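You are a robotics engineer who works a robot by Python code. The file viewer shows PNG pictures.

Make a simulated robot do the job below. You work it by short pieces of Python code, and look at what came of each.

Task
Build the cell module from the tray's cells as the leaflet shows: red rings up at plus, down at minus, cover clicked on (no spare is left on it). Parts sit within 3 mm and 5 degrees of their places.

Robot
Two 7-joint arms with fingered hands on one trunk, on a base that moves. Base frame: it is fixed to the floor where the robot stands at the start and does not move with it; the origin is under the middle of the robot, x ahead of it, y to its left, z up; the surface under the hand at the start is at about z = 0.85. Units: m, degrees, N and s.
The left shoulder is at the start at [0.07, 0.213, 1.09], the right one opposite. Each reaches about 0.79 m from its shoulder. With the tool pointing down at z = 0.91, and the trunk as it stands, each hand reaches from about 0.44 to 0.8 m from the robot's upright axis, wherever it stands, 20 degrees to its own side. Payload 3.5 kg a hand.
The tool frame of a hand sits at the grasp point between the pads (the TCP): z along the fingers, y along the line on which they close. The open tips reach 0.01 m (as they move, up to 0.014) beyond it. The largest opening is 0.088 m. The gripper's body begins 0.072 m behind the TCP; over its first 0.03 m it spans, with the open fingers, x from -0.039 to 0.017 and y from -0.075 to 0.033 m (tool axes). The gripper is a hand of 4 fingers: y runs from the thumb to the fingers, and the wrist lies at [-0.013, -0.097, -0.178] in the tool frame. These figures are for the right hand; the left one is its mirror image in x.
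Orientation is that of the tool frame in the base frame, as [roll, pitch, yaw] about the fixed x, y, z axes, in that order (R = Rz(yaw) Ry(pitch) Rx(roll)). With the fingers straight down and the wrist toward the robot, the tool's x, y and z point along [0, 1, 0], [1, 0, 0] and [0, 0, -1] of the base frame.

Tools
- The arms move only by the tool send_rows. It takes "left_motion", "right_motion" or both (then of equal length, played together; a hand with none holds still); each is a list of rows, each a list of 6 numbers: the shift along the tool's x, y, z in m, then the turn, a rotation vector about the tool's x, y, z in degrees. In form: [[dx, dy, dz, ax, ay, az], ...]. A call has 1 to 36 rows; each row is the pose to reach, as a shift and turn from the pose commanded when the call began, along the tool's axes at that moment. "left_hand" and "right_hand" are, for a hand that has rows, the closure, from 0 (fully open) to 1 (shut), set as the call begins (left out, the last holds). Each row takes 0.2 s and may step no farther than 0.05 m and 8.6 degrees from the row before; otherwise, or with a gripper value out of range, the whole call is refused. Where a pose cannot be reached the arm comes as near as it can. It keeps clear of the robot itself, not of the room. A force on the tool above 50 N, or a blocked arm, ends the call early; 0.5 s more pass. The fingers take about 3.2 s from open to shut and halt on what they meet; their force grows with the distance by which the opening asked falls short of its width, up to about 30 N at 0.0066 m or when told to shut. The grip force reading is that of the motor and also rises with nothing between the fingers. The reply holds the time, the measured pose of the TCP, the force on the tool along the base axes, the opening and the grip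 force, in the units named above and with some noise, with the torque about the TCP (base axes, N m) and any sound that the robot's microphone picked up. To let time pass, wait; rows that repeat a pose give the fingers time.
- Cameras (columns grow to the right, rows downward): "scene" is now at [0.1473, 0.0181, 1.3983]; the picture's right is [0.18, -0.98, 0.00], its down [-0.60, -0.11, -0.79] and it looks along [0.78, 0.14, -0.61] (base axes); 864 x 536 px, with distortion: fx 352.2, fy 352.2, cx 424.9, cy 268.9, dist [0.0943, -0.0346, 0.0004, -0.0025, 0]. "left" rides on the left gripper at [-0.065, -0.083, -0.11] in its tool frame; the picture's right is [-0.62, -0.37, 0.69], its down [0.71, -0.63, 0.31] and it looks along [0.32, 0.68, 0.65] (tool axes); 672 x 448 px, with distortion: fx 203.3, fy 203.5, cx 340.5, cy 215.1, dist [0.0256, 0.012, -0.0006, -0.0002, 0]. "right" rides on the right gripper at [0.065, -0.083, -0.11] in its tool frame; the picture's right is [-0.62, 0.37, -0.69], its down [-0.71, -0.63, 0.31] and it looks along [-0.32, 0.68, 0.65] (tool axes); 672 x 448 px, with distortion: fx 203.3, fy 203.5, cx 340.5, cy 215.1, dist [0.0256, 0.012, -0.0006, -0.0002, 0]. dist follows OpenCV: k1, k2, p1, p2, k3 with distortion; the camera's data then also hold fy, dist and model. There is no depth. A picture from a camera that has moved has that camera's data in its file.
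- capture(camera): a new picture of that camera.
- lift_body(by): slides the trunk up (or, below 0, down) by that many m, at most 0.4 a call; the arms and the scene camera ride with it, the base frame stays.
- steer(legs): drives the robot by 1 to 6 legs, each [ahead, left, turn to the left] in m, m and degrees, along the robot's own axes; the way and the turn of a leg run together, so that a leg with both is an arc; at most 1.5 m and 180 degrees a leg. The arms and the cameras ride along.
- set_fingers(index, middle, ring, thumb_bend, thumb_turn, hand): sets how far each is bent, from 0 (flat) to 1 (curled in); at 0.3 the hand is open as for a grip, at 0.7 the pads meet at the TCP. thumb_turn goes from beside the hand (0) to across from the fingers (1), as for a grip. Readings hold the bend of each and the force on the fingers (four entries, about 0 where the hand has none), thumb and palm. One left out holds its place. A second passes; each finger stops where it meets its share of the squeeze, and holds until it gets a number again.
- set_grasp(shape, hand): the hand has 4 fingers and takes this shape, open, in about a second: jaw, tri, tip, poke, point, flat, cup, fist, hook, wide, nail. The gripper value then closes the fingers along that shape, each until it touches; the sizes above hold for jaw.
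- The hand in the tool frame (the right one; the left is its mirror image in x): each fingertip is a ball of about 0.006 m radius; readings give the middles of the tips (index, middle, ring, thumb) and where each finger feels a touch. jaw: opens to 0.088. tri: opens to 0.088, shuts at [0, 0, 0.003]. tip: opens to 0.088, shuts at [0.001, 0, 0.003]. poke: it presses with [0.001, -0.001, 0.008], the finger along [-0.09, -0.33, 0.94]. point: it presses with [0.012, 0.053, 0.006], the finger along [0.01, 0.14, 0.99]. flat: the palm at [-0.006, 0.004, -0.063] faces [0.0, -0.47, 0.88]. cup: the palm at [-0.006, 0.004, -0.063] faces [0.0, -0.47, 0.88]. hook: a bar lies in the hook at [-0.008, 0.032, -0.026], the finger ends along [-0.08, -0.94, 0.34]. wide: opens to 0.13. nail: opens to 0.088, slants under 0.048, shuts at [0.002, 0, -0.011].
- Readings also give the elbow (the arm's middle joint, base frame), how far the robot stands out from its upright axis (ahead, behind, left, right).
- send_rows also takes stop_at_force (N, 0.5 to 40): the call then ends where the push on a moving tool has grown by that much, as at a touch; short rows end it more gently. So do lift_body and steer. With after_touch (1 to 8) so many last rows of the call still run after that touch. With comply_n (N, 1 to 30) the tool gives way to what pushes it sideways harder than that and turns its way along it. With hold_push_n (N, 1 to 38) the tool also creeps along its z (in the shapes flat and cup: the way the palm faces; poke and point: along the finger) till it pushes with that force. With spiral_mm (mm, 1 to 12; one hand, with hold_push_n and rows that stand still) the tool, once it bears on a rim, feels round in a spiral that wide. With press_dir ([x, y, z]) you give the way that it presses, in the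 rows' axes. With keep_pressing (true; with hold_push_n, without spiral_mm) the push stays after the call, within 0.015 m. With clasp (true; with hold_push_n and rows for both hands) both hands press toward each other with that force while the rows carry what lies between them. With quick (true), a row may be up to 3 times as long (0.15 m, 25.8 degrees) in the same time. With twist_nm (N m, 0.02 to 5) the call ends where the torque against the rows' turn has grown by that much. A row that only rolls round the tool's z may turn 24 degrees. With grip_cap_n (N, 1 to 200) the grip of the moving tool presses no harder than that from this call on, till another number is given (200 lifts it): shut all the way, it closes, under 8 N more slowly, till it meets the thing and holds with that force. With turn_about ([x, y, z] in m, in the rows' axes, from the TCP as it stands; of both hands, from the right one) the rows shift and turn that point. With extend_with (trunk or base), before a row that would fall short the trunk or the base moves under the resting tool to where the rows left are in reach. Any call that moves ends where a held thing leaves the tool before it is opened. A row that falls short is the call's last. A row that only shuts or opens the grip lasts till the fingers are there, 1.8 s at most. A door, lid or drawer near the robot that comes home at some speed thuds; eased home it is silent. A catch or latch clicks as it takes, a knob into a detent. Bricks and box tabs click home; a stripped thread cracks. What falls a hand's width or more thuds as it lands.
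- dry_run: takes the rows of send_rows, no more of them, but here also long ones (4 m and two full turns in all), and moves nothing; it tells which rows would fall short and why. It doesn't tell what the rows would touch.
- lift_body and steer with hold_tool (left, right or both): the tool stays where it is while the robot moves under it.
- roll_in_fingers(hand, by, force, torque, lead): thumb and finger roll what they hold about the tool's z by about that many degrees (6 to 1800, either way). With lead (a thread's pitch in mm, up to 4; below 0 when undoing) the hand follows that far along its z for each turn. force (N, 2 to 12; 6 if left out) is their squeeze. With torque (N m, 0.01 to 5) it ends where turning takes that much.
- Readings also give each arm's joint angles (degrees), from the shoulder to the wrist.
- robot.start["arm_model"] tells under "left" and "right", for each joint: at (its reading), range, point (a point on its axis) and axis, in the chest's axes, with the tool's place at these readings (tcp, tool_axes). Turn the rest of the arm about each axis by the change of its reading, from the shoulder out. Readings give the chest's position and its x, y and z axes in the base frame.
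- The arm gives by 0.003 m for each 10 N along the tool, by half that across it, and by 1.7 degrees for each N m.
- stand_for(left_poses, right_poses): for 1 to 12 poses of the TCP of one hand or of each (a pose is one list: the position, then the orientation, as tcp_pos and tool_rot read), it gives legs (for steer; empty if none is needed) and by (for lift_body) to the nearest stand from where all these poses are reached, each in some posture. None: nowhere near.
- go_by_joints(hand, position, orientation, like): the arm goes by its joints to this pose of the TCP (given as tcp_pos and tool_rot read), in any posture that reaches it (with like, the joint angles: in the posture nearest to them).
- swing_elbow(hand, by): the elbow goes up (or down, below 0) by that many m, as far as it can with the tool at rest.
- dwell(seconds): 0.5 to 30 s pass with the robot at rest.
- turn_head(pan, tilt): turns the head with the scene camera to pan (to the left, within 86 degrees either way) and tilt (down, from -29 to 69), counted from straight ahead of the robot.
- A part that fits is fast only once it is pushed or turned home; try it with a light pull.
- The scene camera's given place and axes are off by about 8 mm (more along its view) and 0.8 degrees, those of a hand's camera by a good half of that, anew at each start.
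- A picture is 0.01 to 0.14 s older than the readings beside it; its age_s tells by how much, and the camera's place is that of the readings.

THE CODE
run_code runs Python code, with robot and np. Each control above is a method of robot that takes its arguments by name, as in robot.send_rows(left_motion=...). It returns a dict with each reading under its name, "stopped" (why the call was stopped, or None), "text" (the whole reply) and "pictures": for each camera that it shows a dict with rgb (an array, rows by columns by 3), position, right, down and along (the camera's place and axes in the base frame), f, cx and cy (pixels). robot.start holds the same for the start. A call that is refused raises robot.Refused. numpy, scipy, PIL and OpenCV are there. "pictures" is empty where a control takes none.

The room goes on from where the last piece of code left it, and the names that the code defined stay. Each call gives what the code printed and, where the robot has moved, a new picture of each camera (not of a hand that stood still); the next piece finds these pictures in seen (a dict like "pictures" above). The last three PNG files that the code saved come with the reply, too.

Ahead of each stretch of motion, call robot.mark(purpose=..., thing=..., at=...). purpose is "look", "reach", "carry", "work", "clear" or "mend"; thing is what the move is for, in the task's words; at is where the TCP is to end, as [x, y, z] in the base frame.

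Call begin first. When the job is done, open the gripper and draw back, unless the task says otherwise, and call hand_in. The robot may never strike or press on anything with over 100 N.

Request:
begin()

```text
The code runs in /workdir/runs/start0.
time: 0.0
left_tcp_pos: [0.4804, 0.2542, 1.1878]
left_tool_rot: [-180.0, -0.1, 89.9]
left_wrist_force: [-0.6, -0.3, 0.3]
left_torque: [0.02, -0.01, -0.04]
left_opening: 0.0875
left_finger_force: 0.1
left_shape: jaw
left_bend: [0.3, 0.3, 0.3, 0.3, 0.97]
left_finger forces: [0.0, 0.1, 0.0, 0.0, 0.0, 0.0]
left_fingertips: [[-0.0048, 0.0492, 0.002], [0.0095, 0.0491, 0.0033], [0.0232, 0.05, 0.0003], [0.0007, -0.0497, 0.0006]]
left_joint angles: [167.5, 35.1, 45.6, 93.6, 69.6, -30.8, -38.7]
left_elbow: [0.1442, 0.3672, 1.3332]
right_tcp_pos: [0.5454, -0.0646, 1.163]
right_tool_rot: [-179.9, 0.2, 90.0]
right_wrist_force: [0.3, 0.3, -0.5]
right_torque: [-0.01, 0.02, 0.02]
right_opening: 0.0875
right_finger_force: 0.0
right_shape: jaw
right_bend: [0.3, 0.3, 0.3, 0.3, 0.97]
right_finger forces: [0.0, 0.1, 0.0, 0.0, 0.1, 0.0]
right_fingertips: [[0.0052, 0.049, 0.0019], [-0.0092, 0.0497, 0.0031], [-0.023, 0.0502, -0.0002], [-0.0001, -0.05, 0.0008]]
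right_joint angles: [150.0, 7.6, 57.3, 75.6, 66.8, -29.1, -22.6]
right_elbow: [0.2312, -0.2278, 1.3368]
trunk travel left (down, up): [-0.653, 0.187]
robot x, y, heading: [0.0009, -0.0002, 0.0]
stands out: [0.609, 0.265, 0.445, 0.301]
chest position: [0.0032, 0.0015, 1.0889]
chest axes: [[1.0, 0.0, -0.0027], [0.0, 1.0, -0.0008], [0.0027, 0.0008, 1.0]]
head pan, tilt: [10.2, 37.3]
at 0 s; pictures: scene, right, left
```

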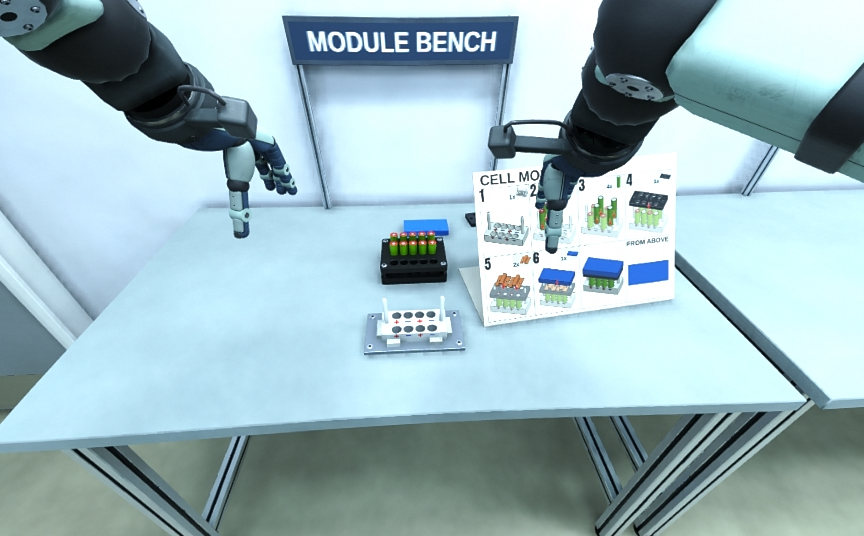

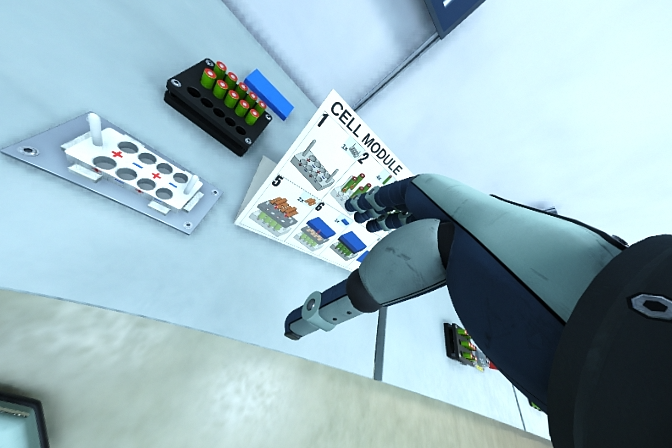

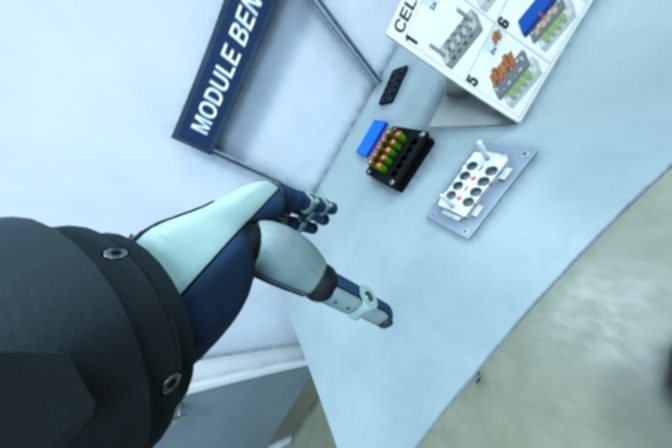

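```python
import cv2, os
from PIL import Image
print(robot.start.keys())
P=robot.start['pictures']
for k,v in P.items():
    print(k,{a:(b if a!='rgb' else b.shape) for a,b in v.items()})
print(robot.start['arm_model'])
def crop(p,x0,y0,x1,y1,s,name):
    im=p['rgb'][y0:y1,x0:x1]
    im=cv2.resize(im,None,fx=s,fy=s,interpolation=cv2.INTER_CUBIC)
    Image.fromarray(im).save(name)
crop(P['scene'],460,140,690,335,5,'a.png')
crop(P['scene'],340,200,500,365,6,'b.png')
crop(P['right'],220,80,420,280,5,'c.png')
```

```text
dict_keys(['stopped', 'text', 'time', 'left_tcp_pos', 'left_tool_rot', 'left_wrist_force', 'left_torque', 'left_opening', 'left_finger_force', 'left_shape', 'left_bend', 'left_finger forces', 'left_fingertips', 'left_joint angles', 'left_elbow', 'right_tcp_pos', 'right_tool_rot', 'right_wrist_force', 'right_torque', 'right_opening', 'right_finger_force', 'right_shape', 'right_bend', 'right_finger forces', 'right_fingertips', 'right_joint angles', 'right_elbow', 'trunk travel left (down, up)', 'robot x, y, heading', 'stands out', 'chest position', 'chest axes', 'head pan, tilt', 'pictures', 'arm_model'])
scene {'position': array([0.1473, 0.0181, 1.3983]), 'right': array([ 1.776e-01, -9.841e-01,  3.000e-04]), 'down': array([-0.599 , -0.1084, -0.7934]), 'along': array([ 0.7808,  0.1407, -0.6087]), 'f': 352.2, 'cx': 424.9, 'cy': 268.9, 'fy': 352.2, 'dist': array([ 0.0943, -0.0346,  0.0004, -0.0025,  0.    ]), 'model': 'radial', 'age_s': 0.022, 'rgb': (536, 864, 3)}
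right {'position': array([4.6270e-01, 2.0000e-04, 1.2737e+00]), 'right': array([ 0.3694, -0.619 ,  0.6932]), 'down': array([-0.6299, -0.7151, -0.303 ]), 'along': array([ 0.6832, -0.3247, -0.6541]), 'f': 203.3, 'cx': 340.5, 'cy': 215.1, 'fy': 203.5, 'dist': array([ 0.0256,  0.012 , -0.0006, -0.0002,  0.    ]), 'model': 'radial', 'age_s': 0.034, 'rgb': (448, 672, 3)}
left {'position': array([0.3978, 0.1894, 1.2993]), 'right': array([-0.3697, -0.6203, -0.6918]), 'down': array([-0.6304,  0.7145, -0.3037]), 'along': array([ 0.6827,  0.3238, -0.6552]), 'f': 203.3, 'cx': 340.5, 'cy': 215.1, 'fy': 203.5, 'dist': array([ 0.0256,  0.012 , -0.0006, -0.0002,  0.    ]), 'model': 'radial', 'age_s': 0.02, 'rgb': (448, 672, 3)}
{'left': {'at': [167.48, 35.09, 45.65, 93.62, 69.62, -30.81, -38.67], 'range': [[-66.0, 170.0], [-23.0, 147.0], [-147.0, 147.0], [2.0, 144.0], [-84.0, 84.0], [-115.0, 115.0], [-172.0, 172.0]], 'point': [[0.0671, 0.1445, 0.0005], [0.0671, 0.212, 0.0005], [0.0826, 0.2628, 0.0713], [0.1411, 0.3645, 0.2438], [0.3156, 0.2425, 0.3117], [0.3762, 0.2657, 0.2798], [0.4095, 0.2657, 0.236]], 'axis': [[0.0, -1.0, -0.0008], [-0.9768, -0.0002, 0.2142], [-0.1753, -0.5741, -0.7998], [0.6124, 0.5725, -0.5452], [0.2236, 0.536, 0.8141], [0.4975, -0.781, 0.3776], [-0.6054, -0.0008, 0.7959]], 'slides': [False, False, False, False, False, False, False], 'tcp': [0.4738, 0.2532, 0.1024], 'tool_axes': [[-0.0002, 1.0, 0.0009], [1.0, 0.0002, 0.0045], [0.0045, 0.0009, -1.0]]}, 'right': {'at': [149.99, 7.63, 57.34, 75.65, 66.83, -29.08, -22.57], 'range': [[-66.0, 170.0], [-23.0, 147.0], [-147.0, 147.0], [2.0, 144.0], [-84.0, 84.0], [-115.0, 115.0], [-172.0, 172.0]], 'point': [[0.0671, -0.1463, 0.0002], [0.0671, -0.2138, 0.0002], [0.1107, -0.2256, 0.0763], [0.2278, -0.229, 0.2489], [0.3774, -0.0669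, 0.2847], [0.4415, -0.0804, 0.254], [0.4748, -0.0803, 0.2102]], 'axis': [[0.0, -1.0, -0.0008], [0.8673, 0.0004, -0.4978], [0.4934, -0.1334, 0.8595], [-0.6945, 0.5345, 0.4816], [-0.3482, 0.3361, -0.8751], [-0.3055, -0.9232, -0.2331], [0.6053, 0.0007, -0.796]], 'slides': [False, False, False, False, False, False, False], 'tcp': [0.5391, -0.0676, 0.0766], 'tool_axes': [[-0.0001, 1.0, 0.0008], [1.0, 0.0001, 0.0044], [0.0044, 0.0008, -1.0]]}}
at 0 s; pictures: a.png, b.png, c.png
```

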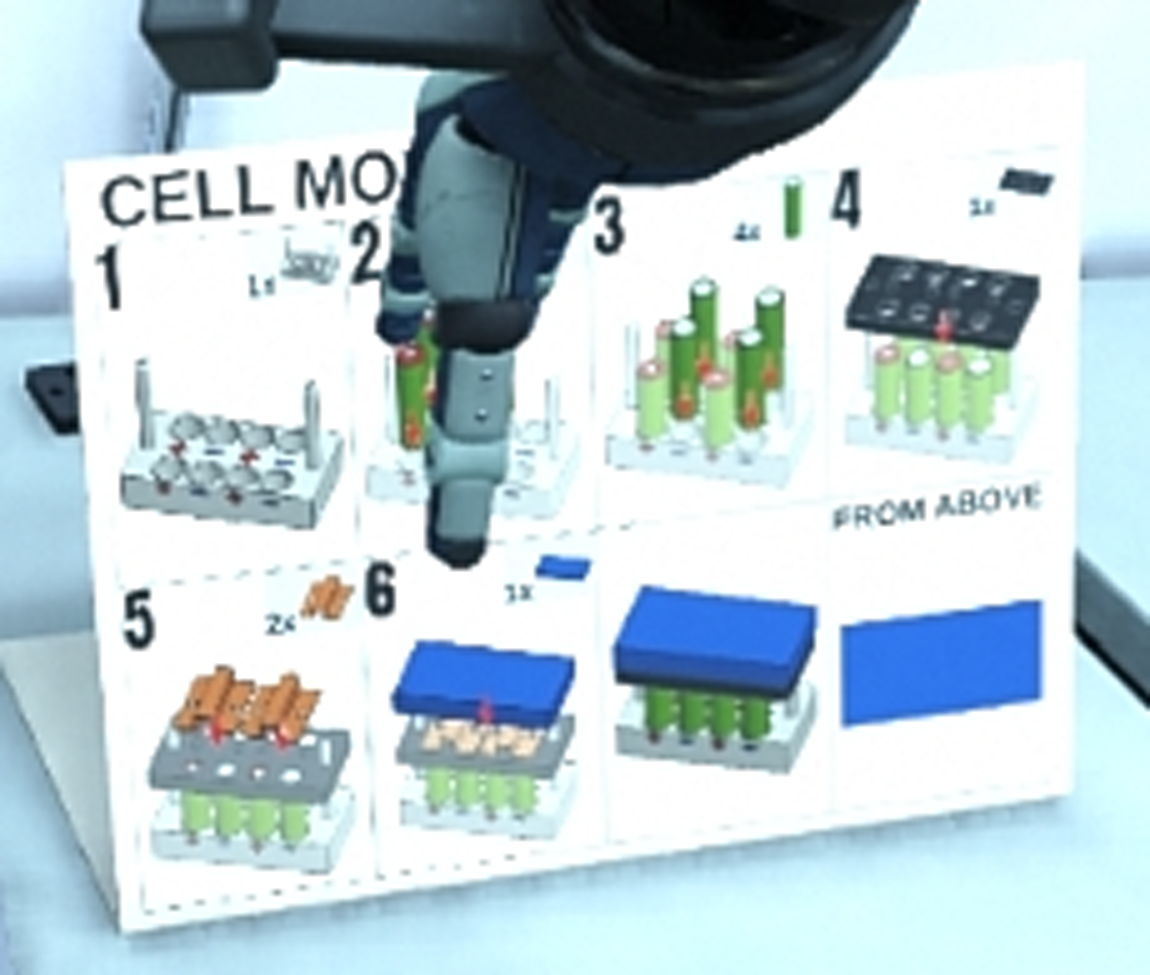

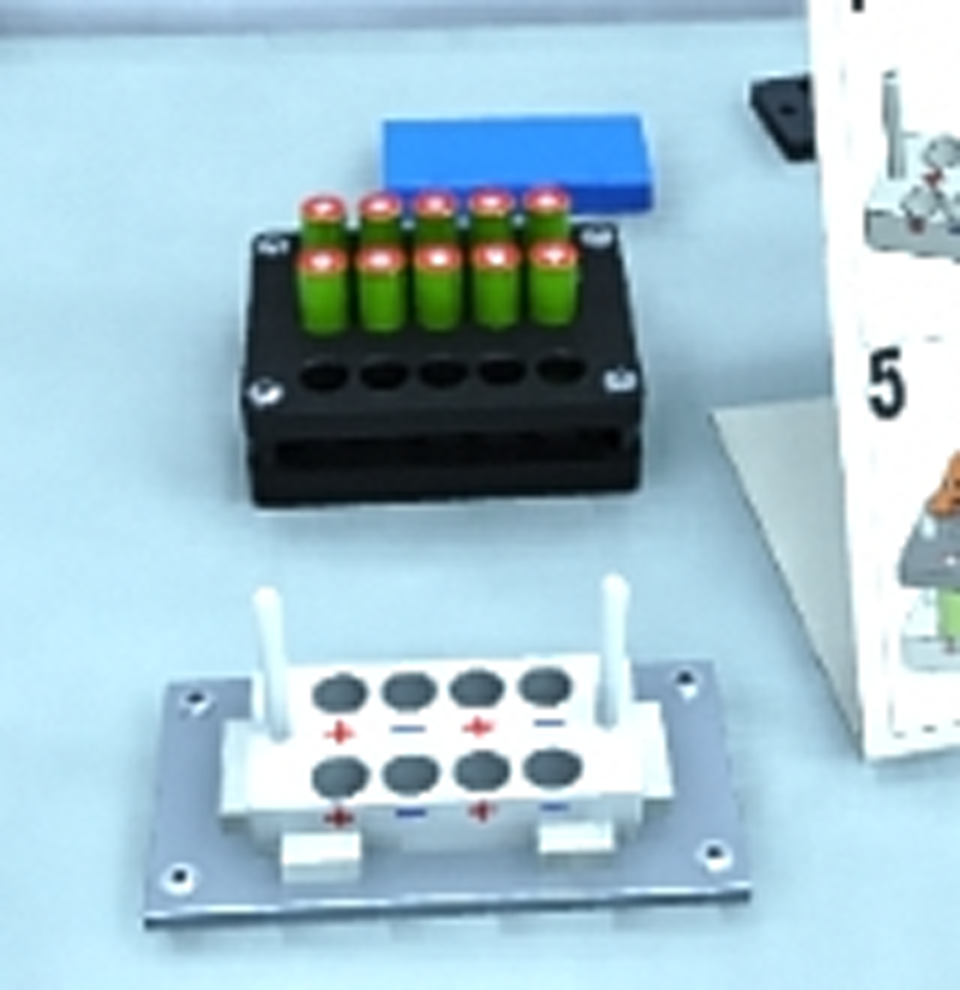

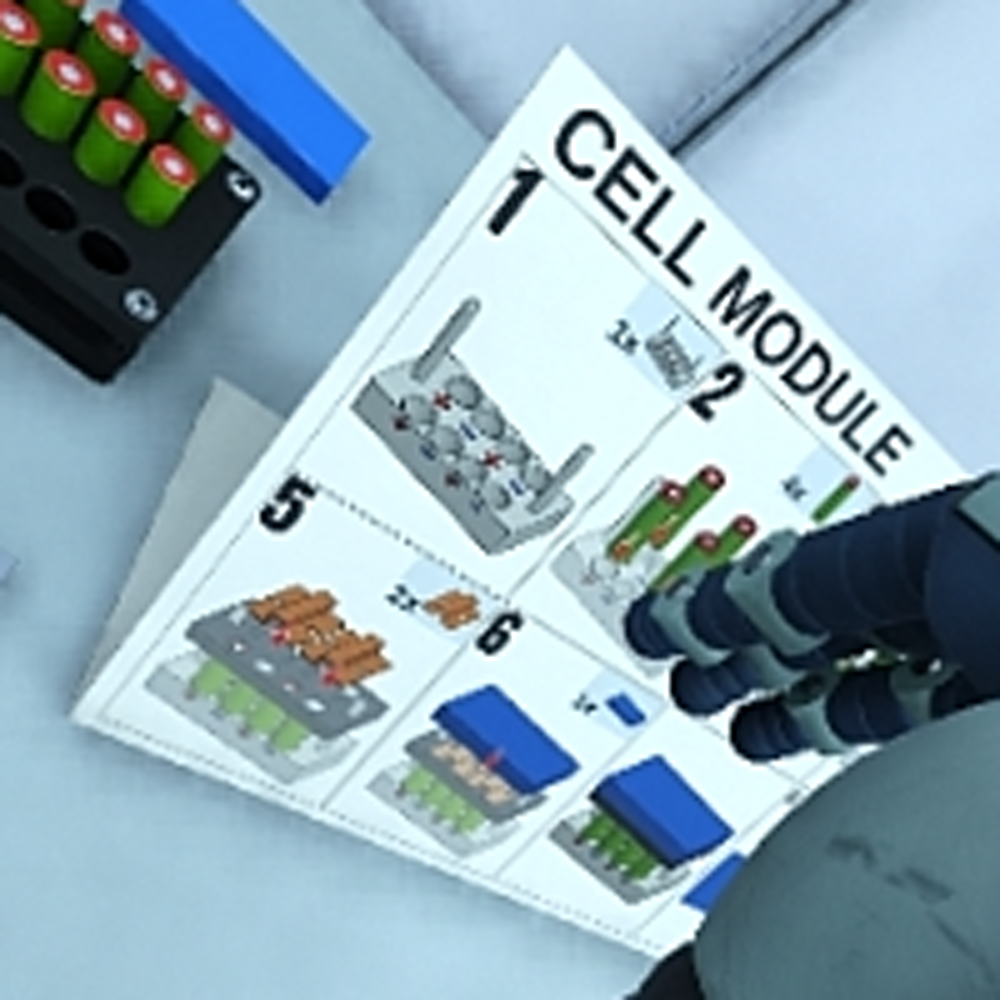

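```python
crop(P['left'],340,0,600,250,4,'a.png')
crop(P['right'],0,40,310,250,4,'b.png')
crop(P['right'],400,280,600,448,5,'c.png')
```

```text
at 0 s; pictures: a.png, b.png, c.png
```

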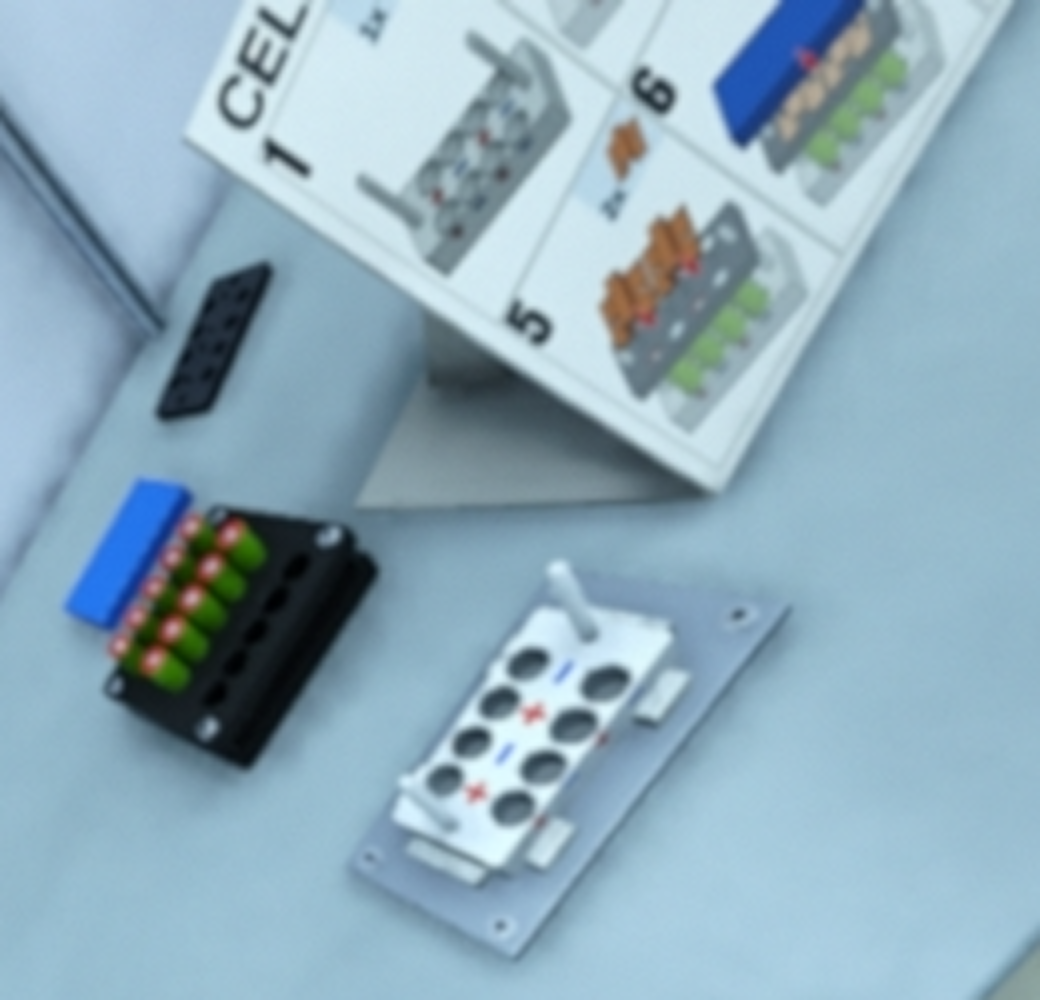

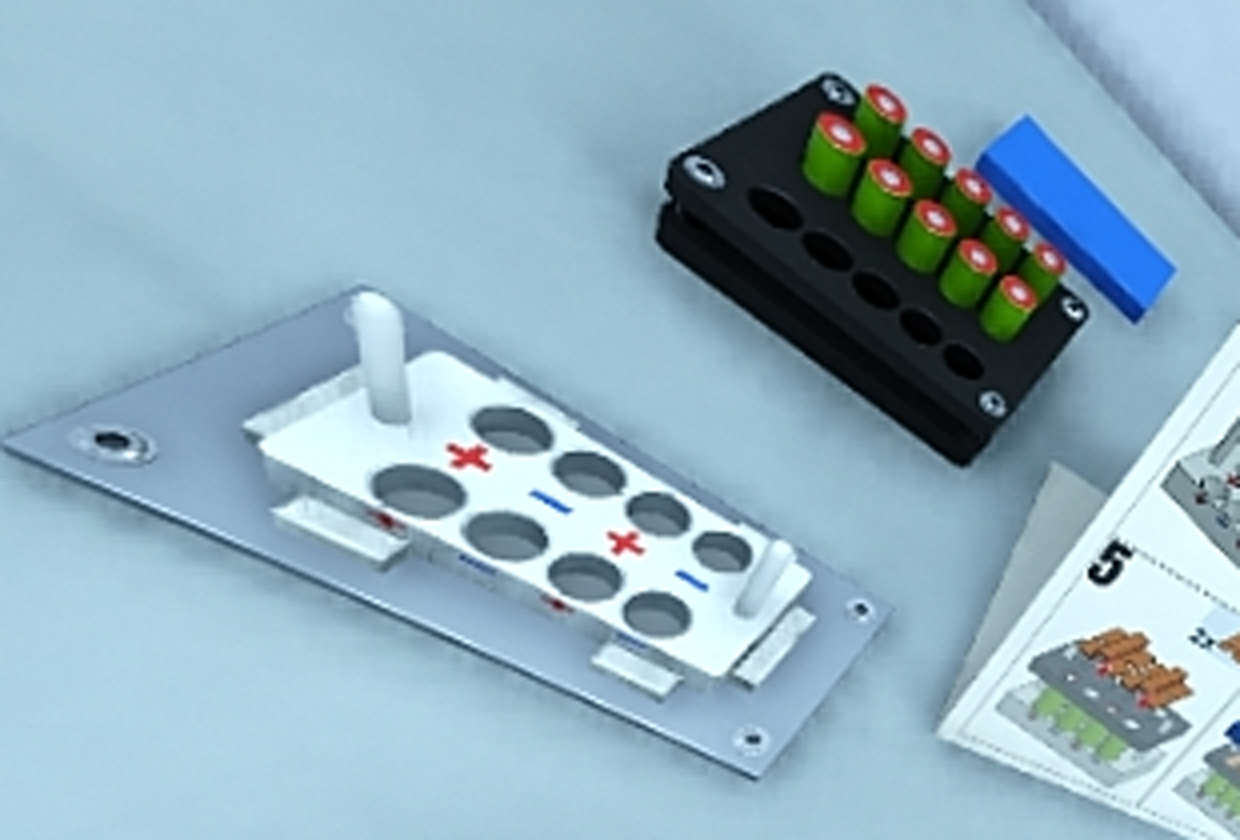

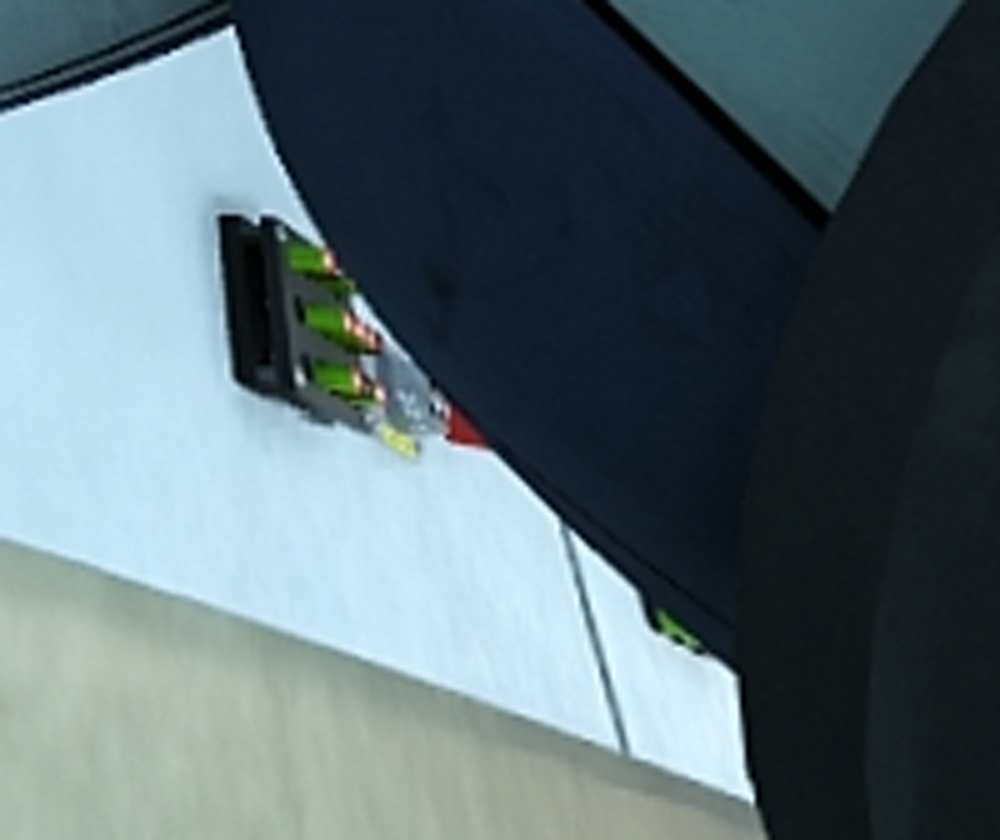

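```python
from scipy.spatial.transform import Rotation as Rot
np.set_printoptions(precision=4,suppress=True,linewidth=160)
def KK(p): return np.array([[p['f'],0,p['cx']],[0,p.get('fy',p['f']),p['cy']],[0,0,1.]])
def RR(p):
    M=np.array([p['right'],p['down'],p['along']]).T
    u,s,vt=np.linalg.svd(M); return u@vt
def ray(p,uv):
    n=cv2.undistortPointsIter(np.array([[uv]],float),KK(p),np.array(p['dist'],float),None,None,(3,100,1e-10))[0,0]
    d=RR(p)@np.array([n[0],n[1],1.]); return np.array(p['position'],float),d/np.linalg.norm(d)
def onz(p,uv,z):
    o,d=ray(p,uv); return o+d*(z-o[2])/d[2]
def proj(p,X):
    X=np.atleast_2d(np.array(X,float)); c=(X-p['position'])@RR(p)
    x=c[:,0]/c[:,2]; y=c[:,1]/c[:,2]; k1,k2,p1,p2,k3=p['dist']; r2=x*x+y*y
    f=1+k1*r2+k2*r2*r2+k3*r2**3
    xd=x*f+2*p1*x*y+p2*(r2+2*x*x); yd=y*f+p1*(r2+2*y*y)+2*p2*x*y
    return np.c_[p['f']*xd+p['cx'],p['fy']*yd+p['cy']]
def tri(obs):
    A=np.zeros((3,3));b=np.zeros(3)
    for p,uv in obs:
        o,d=ray(p,uv); M=np.eye(3)-np.outer(d,d); A+=M; b+=M@o
    X=np.linalg.solve(A,b)
    return X,[np.round(proj(p,X)[0]-uv,1) for p,uv in obs]
def c2p(x0,y0,s): return lambda u,v:(x0+(u+.5)/s-.5,y0+(v+.5)/s-.5)
S=c2p(340,200,6);L=c2p(340,0,4);R_=c2p(0,40,4)
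pts={'hole_fl':[(340,778),(513,806),(419,491)],'hole_fr':[(553,768),(606,683),(657,614)],'hole_bl':[(340,693),(445,780),(511,429)],'hole_br':[(545,687),(528,664),(722,551)],
'cell_f1':[(322,261),(155,663),(841,132)],'cell_f5':[(554,255),(234,535),(1018,293)],'cell_b1':[(323,208),(120,646),(885,103)],'cell_b5':[(546,201),(192,526),(1048,258)],
'scr_fl':[(179,877),(500,926),(112,440)],'scr_fr':[(714,852),(738,614),(752,738)],'scr_br':[(685,679),None,(861,608)],'scr_bl':[(195,697),(370,857),None],
'postL':[(265,592),(405,779),(371,300)],'postR':[(616,579),(558,568),(781,547)],
'tr_fl':[(264,390),(208,728),(704,170)],'tr_fr':[(621,378),(329,537),(992,402)],'tr_bl':[(272,244),(116,686),(838,90)],'tr_br':[(597,236),(217,514),(1073,306)],
'cov_bl':[(383,121),(66,607),(1027,115)],'cov_br':[(640,115),(140,480),(1177,269)],'cov_fr':[(654,182),(186,484),(1140,306)]}
for k,v in pts.items():
    obs=[(P[c],f(*q)) for c,f,q in zip(['scene','left','right'],[S,L,R_],v) if q]
    print(k,*tri(obs))
print('leaflet')
A_=c2p(460,140,5);C_=c2p(220,80,5)
print(tri([(P['scene'],A_(64,162)),(P['left'],L(184,137)),(P['right'],C_(567,44))]))
print(tri([(P['scene'],A_(122,934)),(P['left'],L(720,492)),(P['right'],C_(72,716))]))
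for q in [(1072,794)]: print(onz(P['scene'],A_(*q),0.85))
print(tri([(P['scene'],S(710,413)),(P['left'],L(357,505)),(P['right'],C_(216,378))]))
for q in [(158,412),(215,275),(270,262),(210,410)]: print('top',onz(P['left'],L(*q),0.855))
for q in [(0,445),(810,403),(205,208),(470,203),(675,250)]: print('table',onz(P['scene'],q,0.85))
```

```text
hole_fl [0.5808 0.1484 0.9091] [array([0.9, 1.4]), array([ 0.1, -0.7]), array([-1.8, -2.8])]
hole_fr [0.5962 0.0861 0.9081] [array([-0.1,  1.8]), array([ 0.5, -1.7]), array([-0.8, -2.1])]
hole_bl [0.6125 0.1563 0.9117] [array([0.8, 1.9]), array([-0.2, -1.3]), array([-2.3, -2.9])]
hole_br [0.6289 0.0942 0.9089] [array([-0.1,  2. ]), array([ 0.2, -1.9]), array([-0.9, -2. ])]
cell_f1 [0.7834 0.204  0.954 ] [array([0.5, 4.2]), array([-1.9, -3.1]), array([-2.4, -3.3])]
cell_f5 [0.8024 0.1207 0.9544] [array([-0.3,  4.1]), array([-1.4, -3.5]), array([-1.1, -2.3])]
cell_b1 [0.8156 0.2112 0.9563] [array([0.7, 4.2]), array([-1.8, -2.7]), array([-2. , -3.5])]
cell_b5 [0.8359 0.1293 0.956 ] [array([-0.3,  4.3]), array([-1.4, -3.3]), array([-0.7, -2.5])]
scr_fl [0.5515 0.1912 0.8894] [array([1.5, 1.2]), array([-0.2, -0.2]), array([-3.5, -3.2])]
scr_fr [0.59   0.0351 0.8877] [array([-0.6,  1.5]), array([ 1.2, -1.7]), array([ 0.1, -1.6])]
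scr_br [0.6507 0.0493 0.904 ] [array([0.7, 0.2]), array([-0.6, -0.7])]
scr_bl [0.6091 0.2057 0.9093] [array([-0.3,  0.2]), array([ 0. , -0.4])]
postL [0.5924 0.1705 0.9705] [array([1.3, 2.2]), array([-0.3, -1.1]), array([-3.5, -4.7])]
postR [0.6174 0.0722 0.9677] [array([-0.7,  2.8]), array([ 0.4, -3.1]), array([-0.6, -2.6])]
tr_fl [0.7316 0.2121 0.9332] [array([1.1, 3.4]), array([-1.5, -2.2]), array([-3.1, -3.8])]
tr_fr [0.7652 0.0905 0.9292] [array([-0.8,  3.7]), array([-0.6, -3.4]), array([-0.5, -2.1])]
tr_bl [0.8183 0.2329 0.9356] [array([1. , 4.1]), array([-2. , -2.7]), array([-2.7, -3.5])]
tr_br [0.8528 0.1117 0.9324] [array([-0.4,  3.8]), array([-1.2, -3.1]), array([-0.6, -1.8])]
cov_bl [0.9519 0.2207 0.914 ] [array([0.5, 4.8]), array([-2.2, -3.2]), array([-1.6, -2.7])]
cov_br [0.9908 0.1127 0.9057] [array([-0.8,  4.9]), array([-1.8, -3.9]), array([-0.5, -1.6])]
cov_fr [0.9266 0.1002 0.9124] [array([-1.6,  4.3]), array([-1. , -3.5]), array([ 0.3, -1.4])]
leaflet
(array([0.7877, 0.0438, 1.1256]), [array([-0.8,  6.9]), array([-3.4, -6.1]), array([ 1. , -2.5])])
(array([ 0.6434, -0.0098,  0.88  ]), [array([-0.7,  1.7]), array([ 0.5, -2.2]), array([-0.1, -1. ])])
[ 0.8435 -0.4241  0.85  ]
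(array([0.8014, 0.0588, 0.891 ]), [array([-0.6,  3.2]), array([-0.4, -2.8]), array([-0.4, -1.8])])
top [1.085  0.0577 0.855 ]
top [ 1.1424 -0.0553  0.855 ]
top [ 1.0854 -0.0743  0.855 ]
top [1.0255 0.0391 0.855 ]
table [0.3161 0.6879 0.85  ]
table [ 0.6073 -0.545   0.85  ]
table [1.0385 0.8839 0.85  ]
table [1.2362 0.0601 0.85  ]
table [ 1.0505 -0.4951  0.85  ]
at 0 s; pictures: none, as the robot has not moved
```

```python
AM=robot.start['arm_model']
def fk(hand,q,full=False):
    m=AM[hand]; R=np.eye(3); t=np.zeros(3); pts=[];axs=[]
    for i in range(7):
        a=np.array(m['axis'][i]);a/=np.linalg.norm(a); p=np.array(m['point'][i])
        pts.append(R@p+t);axs.append(R@a)
        Ri=Rot.from_rotvec(a*np.radians(q[i]-m['at'][i])).as_matrix()
        t=t+R@(p-Ri@p); R=R@Ri
    T=R@np.array(m['tcp'])+t; A=R@np.array(m['tool_axes']).T
    return (T,A,np.array(pts),np.array(axs)) if full else (T,A)
from scipy.optimize import least_squares
def ik(hand,pos,Rm,q0,w=1e-4):
    rg=np.array(AM[hand]['range'])
    q0=np.clip(q0,rg[:,0]+.5,rg[:,1]-.5)
    def f(q):
        T,A=fk(hand,q); return np.r_[(T-pos)*10,Rot.from_matrix(A@Rm.T).as_rotvec(),w*(q-q0)]
    def J(q):
        T,A,p,a=fk(hand,q,True); k=np.pi/180
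        return np.r_[np.cross(a,T-p).T*10*k,a.T*k,w*np.eye(7)]
    r=least_squares(f,q0,J,bounds=(rg[:,0],rg[:,1]))
    return r.x,np.linalg.norm(r.fun[:3])/10,np.degrees(np.linalg.norm(r.fun[3:6]))
def E(r): return Rot.from_euler('xyz',r,degrees=True).as_matrix()
def toE(M): return Rot.from_matrix(M).as_euler('xyz',degrees=True)
def Rz(a): return Rot.from_euler('z',a,degrees=True).as_matrix()
def Ry(a): return Rot.from_euler('y',a,degrees=True).as_matrix()
def Rx(a): return Rot.from_euler('x',a,degrees=True).as_matrix()
DOWN=np.array([[0,1,0],[1,0,0],[0,0,-1.]])
print(fk('left',np.zeros(7),True))
for nm,p in dict(holder=[0.62,0.125,0.92],tray=[0.85,0.17,0.92],cover=[1.0,0.16,0.86],top=[1.08,-0.01,0.86]).items():
    r=robot.stand_for(left_poses=[p+[180,0,103.3]]); print(nm,r if not isinstance(r,dict) else r['text'])
print(robot.stand_for(left_poses=[[0.62,0.125,0.92,180,0,103.3],[0.85,0.17,0.92,180,0,103.3],[0.85,0.17,1.02,180,0,103.3]],right_poses=[[0.62,0.125,0.92,180,0,103.3]]))
```

```text
(array([ 0.0395,  0.1999, -0.7888]), array([[ 0.0001,  0.8003, -0.5997],
       [ 1.    ,  0.0003,  0.0006],
       [ 0.0006, -0.5997, -0.8003]]), array([[ 0.0671,  0.1445,  0.0005],
       [ 0.0671,  0.212 ,  0.0006],
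       [ 0.0673,  0.212 , -0.0879],
       [ 0.039 ,  0.2122, -0.2946],
       [ 0.0685,  0.2123, -0.5161],
       [ 0.0687,  0.2124, -0.5884],
       [ 0.0688,  0.2124, -0.6434]]), array([[ 0.    , -1.    , -0.0008],
       [ 1.    , -0.    ,  0.0026],
       [-0.0026, -0.0006,  1.    ],
       [ 0.    ,  1.    ,  0.0007],
       [ 1.    , -0.0001,  0.0026],
       [-0.0001, -1.    , -0.0006],
       [-0.0027, -0.0006,  1.    ]]))
holder legs: []
by: 0.0
tray legs: [[0.225, 0.0, 0.0]]
by: 0.0
cover legs: [[0.375, 0.0, 0.0]]
by: 0.0
top legs: [[0.45, -0.15, 0.0]]
by: 0.0
{'stopped': None, 'text': 'legs: [[0.225, 0.0, 0.0]]\nby: 0.0', 'legs': [[0.225, 0.0, 0.0]], 'by': 0.0, 'pictures': {}}
at 0 s; pictures: scene
```

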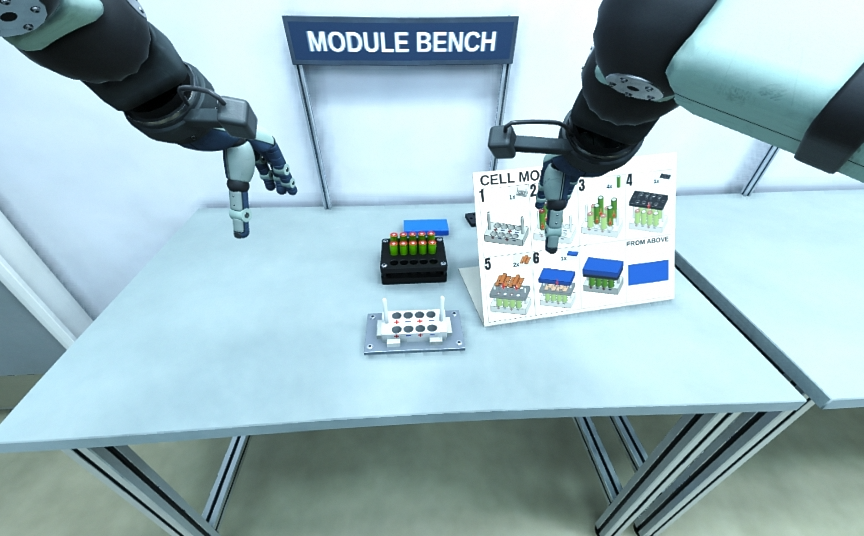

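```python
rng=np.random.default_rng(0)
def allik(hand,pos,Rm,n=25):
    rg=np.array(AM[hand]['range']); out=[]
    for i in range(n):
        q,e,a=ik(hand,np.array(pos),Rm,rng.uniform(rg[:,0],rg[:,1]),w=1e-6)
        if e<5e-4 and a<.3:
            out.append((np.min(np.minimum(q-rg[:,0],rg[:,1]-q)),q,fk(hand,q,True)[2][3]))
    out.sort(key=lambda x:-x[0]); return out
import time;t0=time.time()
for cz in [1.089,1.18,1.27]:
    for p,Rm in [([0.34,0,0.92],DOWN),([0.40,0,0.92],DOWN),([0.40,0,1.0],DOWN),([0.66,-0.03,0.92],DOWN),([0.66,-0.03,1.0],DOWN),([0.42,0.02,1.12],Rx(-90)@DOWN)]:
        o=allik('left',np.array(p)-[0,0,cz],Rm,12)
        print(cz,p,len(o),*( [np.round(o[0][0]),np.round(o[0][1]),o[0][2]+[0,0,cz]] if o else []))
print(time.time()-t0)
```

```text
1.089 [0.34, 0, 0.92] 5 7.0 [155. -10.  62. 137.  48.   2.  50.] [0.1999 0.1339 1.3429]
1.089 [0.4, 0, 0.92] 6 18.0 [140.  -2.  62. 126.  59.   6.  33.] [0.2662 0.1766 1.3063]
1.089 [0.4, 0, 1.0] 3 21.0 [148.   5.  69. 123.  63.  -8.  26.] [0.2338 0.2131 1.3347]
1.089 [0.66, -0.03, 0.92] 6 14.0 [ 85.  -9. 132.  33.  64.  58. -80.] [0.3557 0.1442 1.0862]
1.089 [0.66, -0.03, 1.0] 7 4.0 [121. -19.  37.  41.  47. -32. -15.] [0.3143 0.1016 1.2104]
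1.089 [0.42, 0.02, 1.12] 9 5.0 [150.  31.   7. 139. -56.  22.   9.] [0.2191 0.3606 1.2962]
1.18 [0.34, 0, 0.92] 3 9.0 [121. -13.  64. 133.  75.  21.  55.] [0.3142 0.1183 1.315 ]
1.18 [0.4, 0, 0.92] 5 4.0 [136. -19.  45. 125.  44.  17.  42.] [0.2714 0.0978 1.3625]
1.18 [0.4, 0, 1.0] 5 18.0 [137.  -2.  62. 126.  60.   8.  34.] [0.276  0.1747 1.3876]
1.18 [0.66, -0.03, 0.92] 7 15.0 [ 82.  -8. 108.  33.  57.  40. -68.] [0.3541 0.1446 1.1494]
1.18 [0.66, -0.03, 1.0] 8 14.0 [ 86.  -9. 126.  32.  65.  52. -75.] [0.3555 0.1434 1.1798]
1.18 [0.42, 0.02, 1.12] 8 7.0 [124.  37.  14. 137. -62.  20. -14.] [0.2817 0.3848 1.2899]
1.27 [0.34, 0, 0.92] 6 12.0 [  38.   23.   94.  126.  -11.  103. -104.] [0.2419 0.303  1.049 ]
1.27 [0.4, 0, 0.92] 7 18.0 [  31.   20.  110.  118.   -8.   97. -117.] [0.2225 0.2879 1.0297]
1.27 [0.4, 0, 1.0] 6 14.0 [121.  -9.  55. 123.  63.  23.  38.] [0.3218 0.1441 1.4063]
1.27 [0.66, -0.03, 0.92] 8 14.0 [ 67.  -9. 119.  31.  33.  48. -95.] [0.3371 0.143  1.1695]
1.27 [0.66, -0.03, 1.0] 4 12.0 [ 88. -11.  83.  32.  57.  20. -51.] [0.3514 0.1286 1.2585]
1.27 [0.42, 0.02, 1.12] 3 15.0 [ 30.  58. 118. 129.  -8.   8. -38.] [0.1695 0.4488 1.1244]
32.247254610061646
at 0 s; pictures: none, as the robot has not moved
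```

```python
rs=[robot.capture(camera='scene') for i in range(6)]
print(rs[0]['text'])
for r in rs: print(r['time'],r.get('left_tcp_pos'),r.get('left_tool_rot'),r['pictures']['scene']['position'],r['pictures']['scene']['along'],r.get('robot x, y, heading'))
print(np.std(np.array([r['pictures']['scene']['rgb'] for r in rs],float),0).mean())
def relrow(p0,R0,p,R): return list(map(float,np.r_[R0.T@(np.array(p)-p0),np.degrees(Rot.from_matrix(R0.T@R).as_rotvec())]))
st=robot.start
pl,Rl=np.array(st['left_tcp_pos']),E(st['left_tool_rot']);pr,Rr=np.array(st['right_tcp_pos']),E(st['right_tool_rot'])
for dz in [0,0.09]:
    way=[([0.64,0.02,1.0],DOWN),([0.66,0.0,0.92],DOWN),([0.66,0.0,0.99],DOWN),([0.48,0.02,1.12],Rx(-90)@DOWN),([0.48,0.08,1.12],Rx(-90)@DOWN),([0.66,-0.03,0.99],DOWN),([0.42,0,1.0],DOWN),([0.40,0,0.92],DOWN)]
    print(robot.dry_run(left_motion=[relrow(pl,Rl,np.array(p)-[0,0,dz],R) for p,R in way])['text'])
    way=[([0.48,-0.08,1.12],Rx(90)@DOWN),([0.48,-0.02,1.12],Rx(90)@DOWN),([0.42,0,1.0],DOWN),([0.40,0,0.92],DOWN)]
    print(robot.dry_run(right_motion=[relrow(pr,Rr,np.array(p)-[0,0,dz],R) for p,R in way])['text'])
```

```text
taken
Traceback (most recent call last):
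  File "code6", line 4, in <module>
    for r in rs: print(r['time'],r.get('left_tcp_pos'),r.get('left_tool_rot'),r['pictures']['scene']['position'],r['pictures']['scene']['along'],r.get('robot x, y, heading'))
                       ~^^^^^^^^
KeyError: 'time'
at 0 s; pictures: none, as the robot has not moved
```

```python
for r in rs: print(r.keys(),r['pictures']['scene']['position'],r['pictures']['scene']['along'])
print(np.std(np.array([r['pictures']['scene']['rgb'] for r in rs],float),0).mean())
for i in range(4):
    r=robot.capture(camera='left');print(r['pictures']['left']['position'],r['pictures']['left']['along'])
def relrow(p0,R0,p,R): return list(map(float,np.r_[R0.T@(np.array(p)-p0),np.degrees(Rot.from_matrix(R0.T@R).as_rotvec())]))
st=robot.start
pl,Rl=np.array(st['left_tcp_pos']),E(st['left_tool_rot']);pr,Rr=np.array(st['right_tcp_pos']),E(st['right_tool_rot'])
for dz in [0,0.09]:
    way=[([0.64,0.02,1.0],DOWN),([0.66,0.0,0.92],DOWN),([0.66,0.0,0.99],DOWN),([0.48,0.02,1.12],Rx(-90)@DOWN),([0.48,0.08,1.12],Rx(-90)@DOWN),([0.66,-0.03,0.99],DOWN),([0.42,0,1.0],DOWN),([0.40,0,0.92],DOWN)]
    print(robot.dry_run(left_motion=[relrow(pl,Rl,np.array(p)-[0,0,dz],R) for p,R in way])['text'])
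    way=[([0.48,-0.08,1.12],Rx(90)@DOWN),([0.48,-0.02,1.12],Rx(90)@DOWN),([0.42,0,1.0],DOWN),([0.40,0,0.92],DOWN)]
    print(robot.dry_run(right_motion=[relrow(pr,Rr,np.array(p)-[0,0,dz],R) for p,R in way])['text'])
```

```text
dict_keys(['stopped', 'text', 'taken', 'pictures']) [0.1473 0.0181 1.3983] [ 0.7808  0.1407 -0.6087]
dict_keys(['stopped', 'text', 'taken', 'pictures']) [0.1473 0.0181 1.3983] [ 0.7808  0.1407 -0.6087]
dict_keys(['stopped', 'text', 'taken', 'pictures']) [0.1473 0.0181 1.3983] [ 0.7808  0.1407 -0.6087]
dict_keys(['stopped', 'text', 'taken', 'pictures']) [0.1473 0.0181 1.3983] [ 0.7808  0.1407 -0.6087]
dict_keys(['stopped', 'text', 'taken', 'pictures']) [0.1473 0.0181 1.3983] [ 0.7808  0.1407 -0.6087]
dict_keys(['stopped', 'text', 'taken', 'pictures']) [0.1473 0.0181 1.3983] [ 0.7808  0.1407 -0.6087]
0.7126548760415455
[0.3978 0.1894 1.2993] [ 0.6827  0.3238 -0.6552]
[0.3978 0.1894 1.2993] [ 0.6827  0.3238 -0.6552]
[0.3978 0.1894 1.2993] [ 0.6827  0.3238 -0.6552]
[0.3978 0.1894 1.2993] [ 0.6827  0.3238 -0.6552]
left hand would fall short: row 6 (row 6: the arm would meet the other arm; short by 0.009 m and 3.0 degrees; another posture of the arm reaches the last pose; with extend_with the robot looks for a place from which the rows are in reach)
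left fingertips at the last pose, as now bent (base frame): [[0.448, -0.005, 0.92], [0.449, 0.009, 0.919], [0.449, 0.023, 0.922], [0.349, -0.001, 0.921]]
every row is in reach
right fingertips at the last pose, as now bent (base frame): [[0.448, 0.004, 0.919], [0.449, -0.01, 0.918], [0.449, -0.024, 0.921], [0.349, -0.001, 0.92]]
every row is in reach
left fingertips at the last pose, as now bent (base frame): [[0.448, -0.006, 0.83], [0.449, 0.008, 0.829], [0.449, 0.022, 0.832], [0.349, -0.001, 0.831]]
every row is in reach
right fingertips at the last pose, as now bent (base frame): [[0.448, 0.004, 0.829], [0.449, -0.01, 0.828], [0.449, -0.024, 0.831], [0.349, -0.001, 0.83]]
at 0 s; pictures: scene
```

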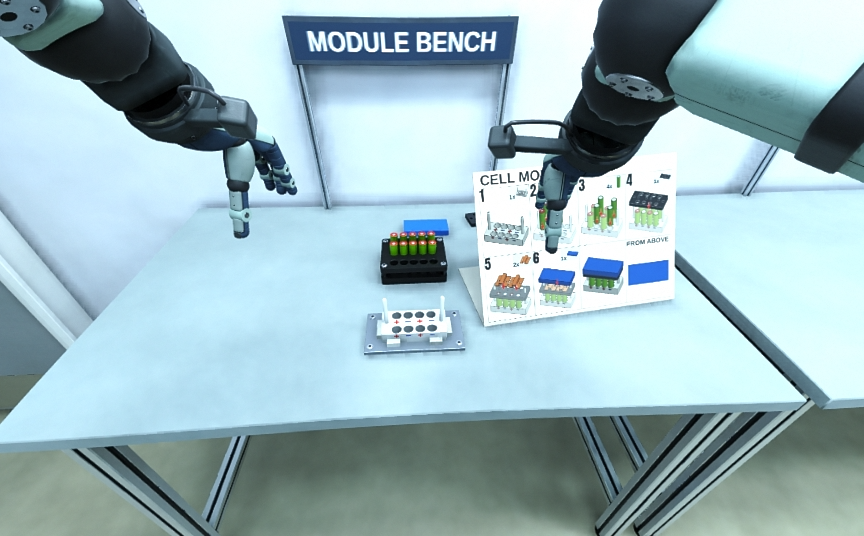

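```python
import pickle
V={}
def snap(cam,name=None,n=4):
    ps=[robot.capture(camera=cam)['pictures'][cam] for i in range(n)]
    p=dict(ps[-1]); p['rgb']=np.clip(np.mean([q['rgb'] for q in ps],0)+.5,0,255).astype(np.uint8); p['cam']=cam
    if name: V[name]=p
    return p
for c in ['scene','left','right']: snap(c,c[0]+'0')
def show(p,box,s,name,pts=None,circ=None,lines=None,ret=False):
    x0,y0,x1,y1=[int(v) for v in box]; x0=max(x0,0);y0=max(y0,0)
    im=cv2.resize(p['rgb'][y0:y1,x0:x1],None,fx=s,fy=s,interpolation=cv2.INTER_CUBIC)
    f=lambda uv:np.round(((uv-[x0,y0]+.5)*s-.5)*16).astype(np.int32)
    for X in (pts if pts is not None else []):
        cv2.circle(im,tuple(map(int,f(proj(p,X)[0]))),32,(255,0,255),-1,cv2.LINE_AA,4)
    for l in (lines or []):
        cv2.polylines(im,[f(proj(p,l))],False,(255,200,0),1,cv2.LINE_AA,4)
    if ret: return im
    Image.fromarray(im).save(name)
def circle(c,r,nrm=(0,0,1),n=48):
    nrm=np.array(nrm,float);nrm/=np.linalg.norm(nrm);a=np.cross(nrm,[1,0,0] if abs(nrm[0])<.9 else [0,1,0]);a/=np.linalg.norm(a);b=np.cross(nrm,a)
    t=np.linspace(0,2*np.pi,n+1)[:,None];return np.array(c)+r*(np.cos(t)*a+np.sin(t)*b)
def ball(p,c,r=0.006): return circle(c,r,np.array(c)-p['position'])
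tl=pl+np.array(st['left_fingertips'])@Rl.T; tr=pr+np.array(st['right_fingertips'])@Rr.T
def hcat(ims):
    h=max(i.shape[0] for i in ims); return np.hstack([np.pad(i,((0,h-i.shape[0]),(0,4),(0,0))) for i in ims])
def save(im,n): Image.fromarray(im).save(n)
p=V['s0']
save(hcat([show(p,(215,150,310,250),7,'',lines=[ball(p,t) for t in tl],ret=True),show(p,(520,170,590,270),7,'',lines=[ball(p,t) for t in tr],ret=True)]),'a.png')
p=V['l0'];q=V['r0']
save(hcat([show(p,(270,180,410,340),5,'',lines=[ball(p,t) for t in tl],ret=True),show(q,(270,180,410,350),5,'',lines=[ball(q,t) for t in tr],ret=True)]),'b.png')
for z in [0.1,0.2,0.3,0.4]: print(onz(V['r0'],(40,400),z),onz(V['r0'],(0,393),z),onz(V['r0'],(50,447),z))
print(Rl.T@(p['position']-pl),Rl.T@RR(p));print(Rr.T@(q['position']-pr),Rr.T@RR(q))
```

```text
[ 0.2618 -0.0587  0.1   ] [0.2574 0.0192 0.1   ] [ 0.2006 -0.1705  0.1   ]
[ 0.2789 -0.0537  0.2   ] [0.2749 0.0176 0.2   ] [ 0.2229 -0.156   0.2   ]
[ 0.2961 -0.0487  0.3   ] [0.2924 0.0159 0.3   ] [ 0.2452 -0.1414  0.3   ]
[ 0.3132 -0.0436  0.4   ] [0.3099 0.0143 0.4   ] [ 0.2676 -0.1269  0.4   ]
[-0.0647 -0.0825 -0.1116] [[-0.6221  0.7128  0.3238]
 [-0.3686 -0.6316  0.6821]
 [ 0.6907  0.3049  0.6557]]
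[ 0.0644 -0.0829 -0.1108] [[-0.6214 -0.7141 -0.3224]
 [ 0.3682 -0.6294  0.6844]
 [-0.6916  0.3066  0.654 ]]
at 0 s; pictures: a.png, b.png
```

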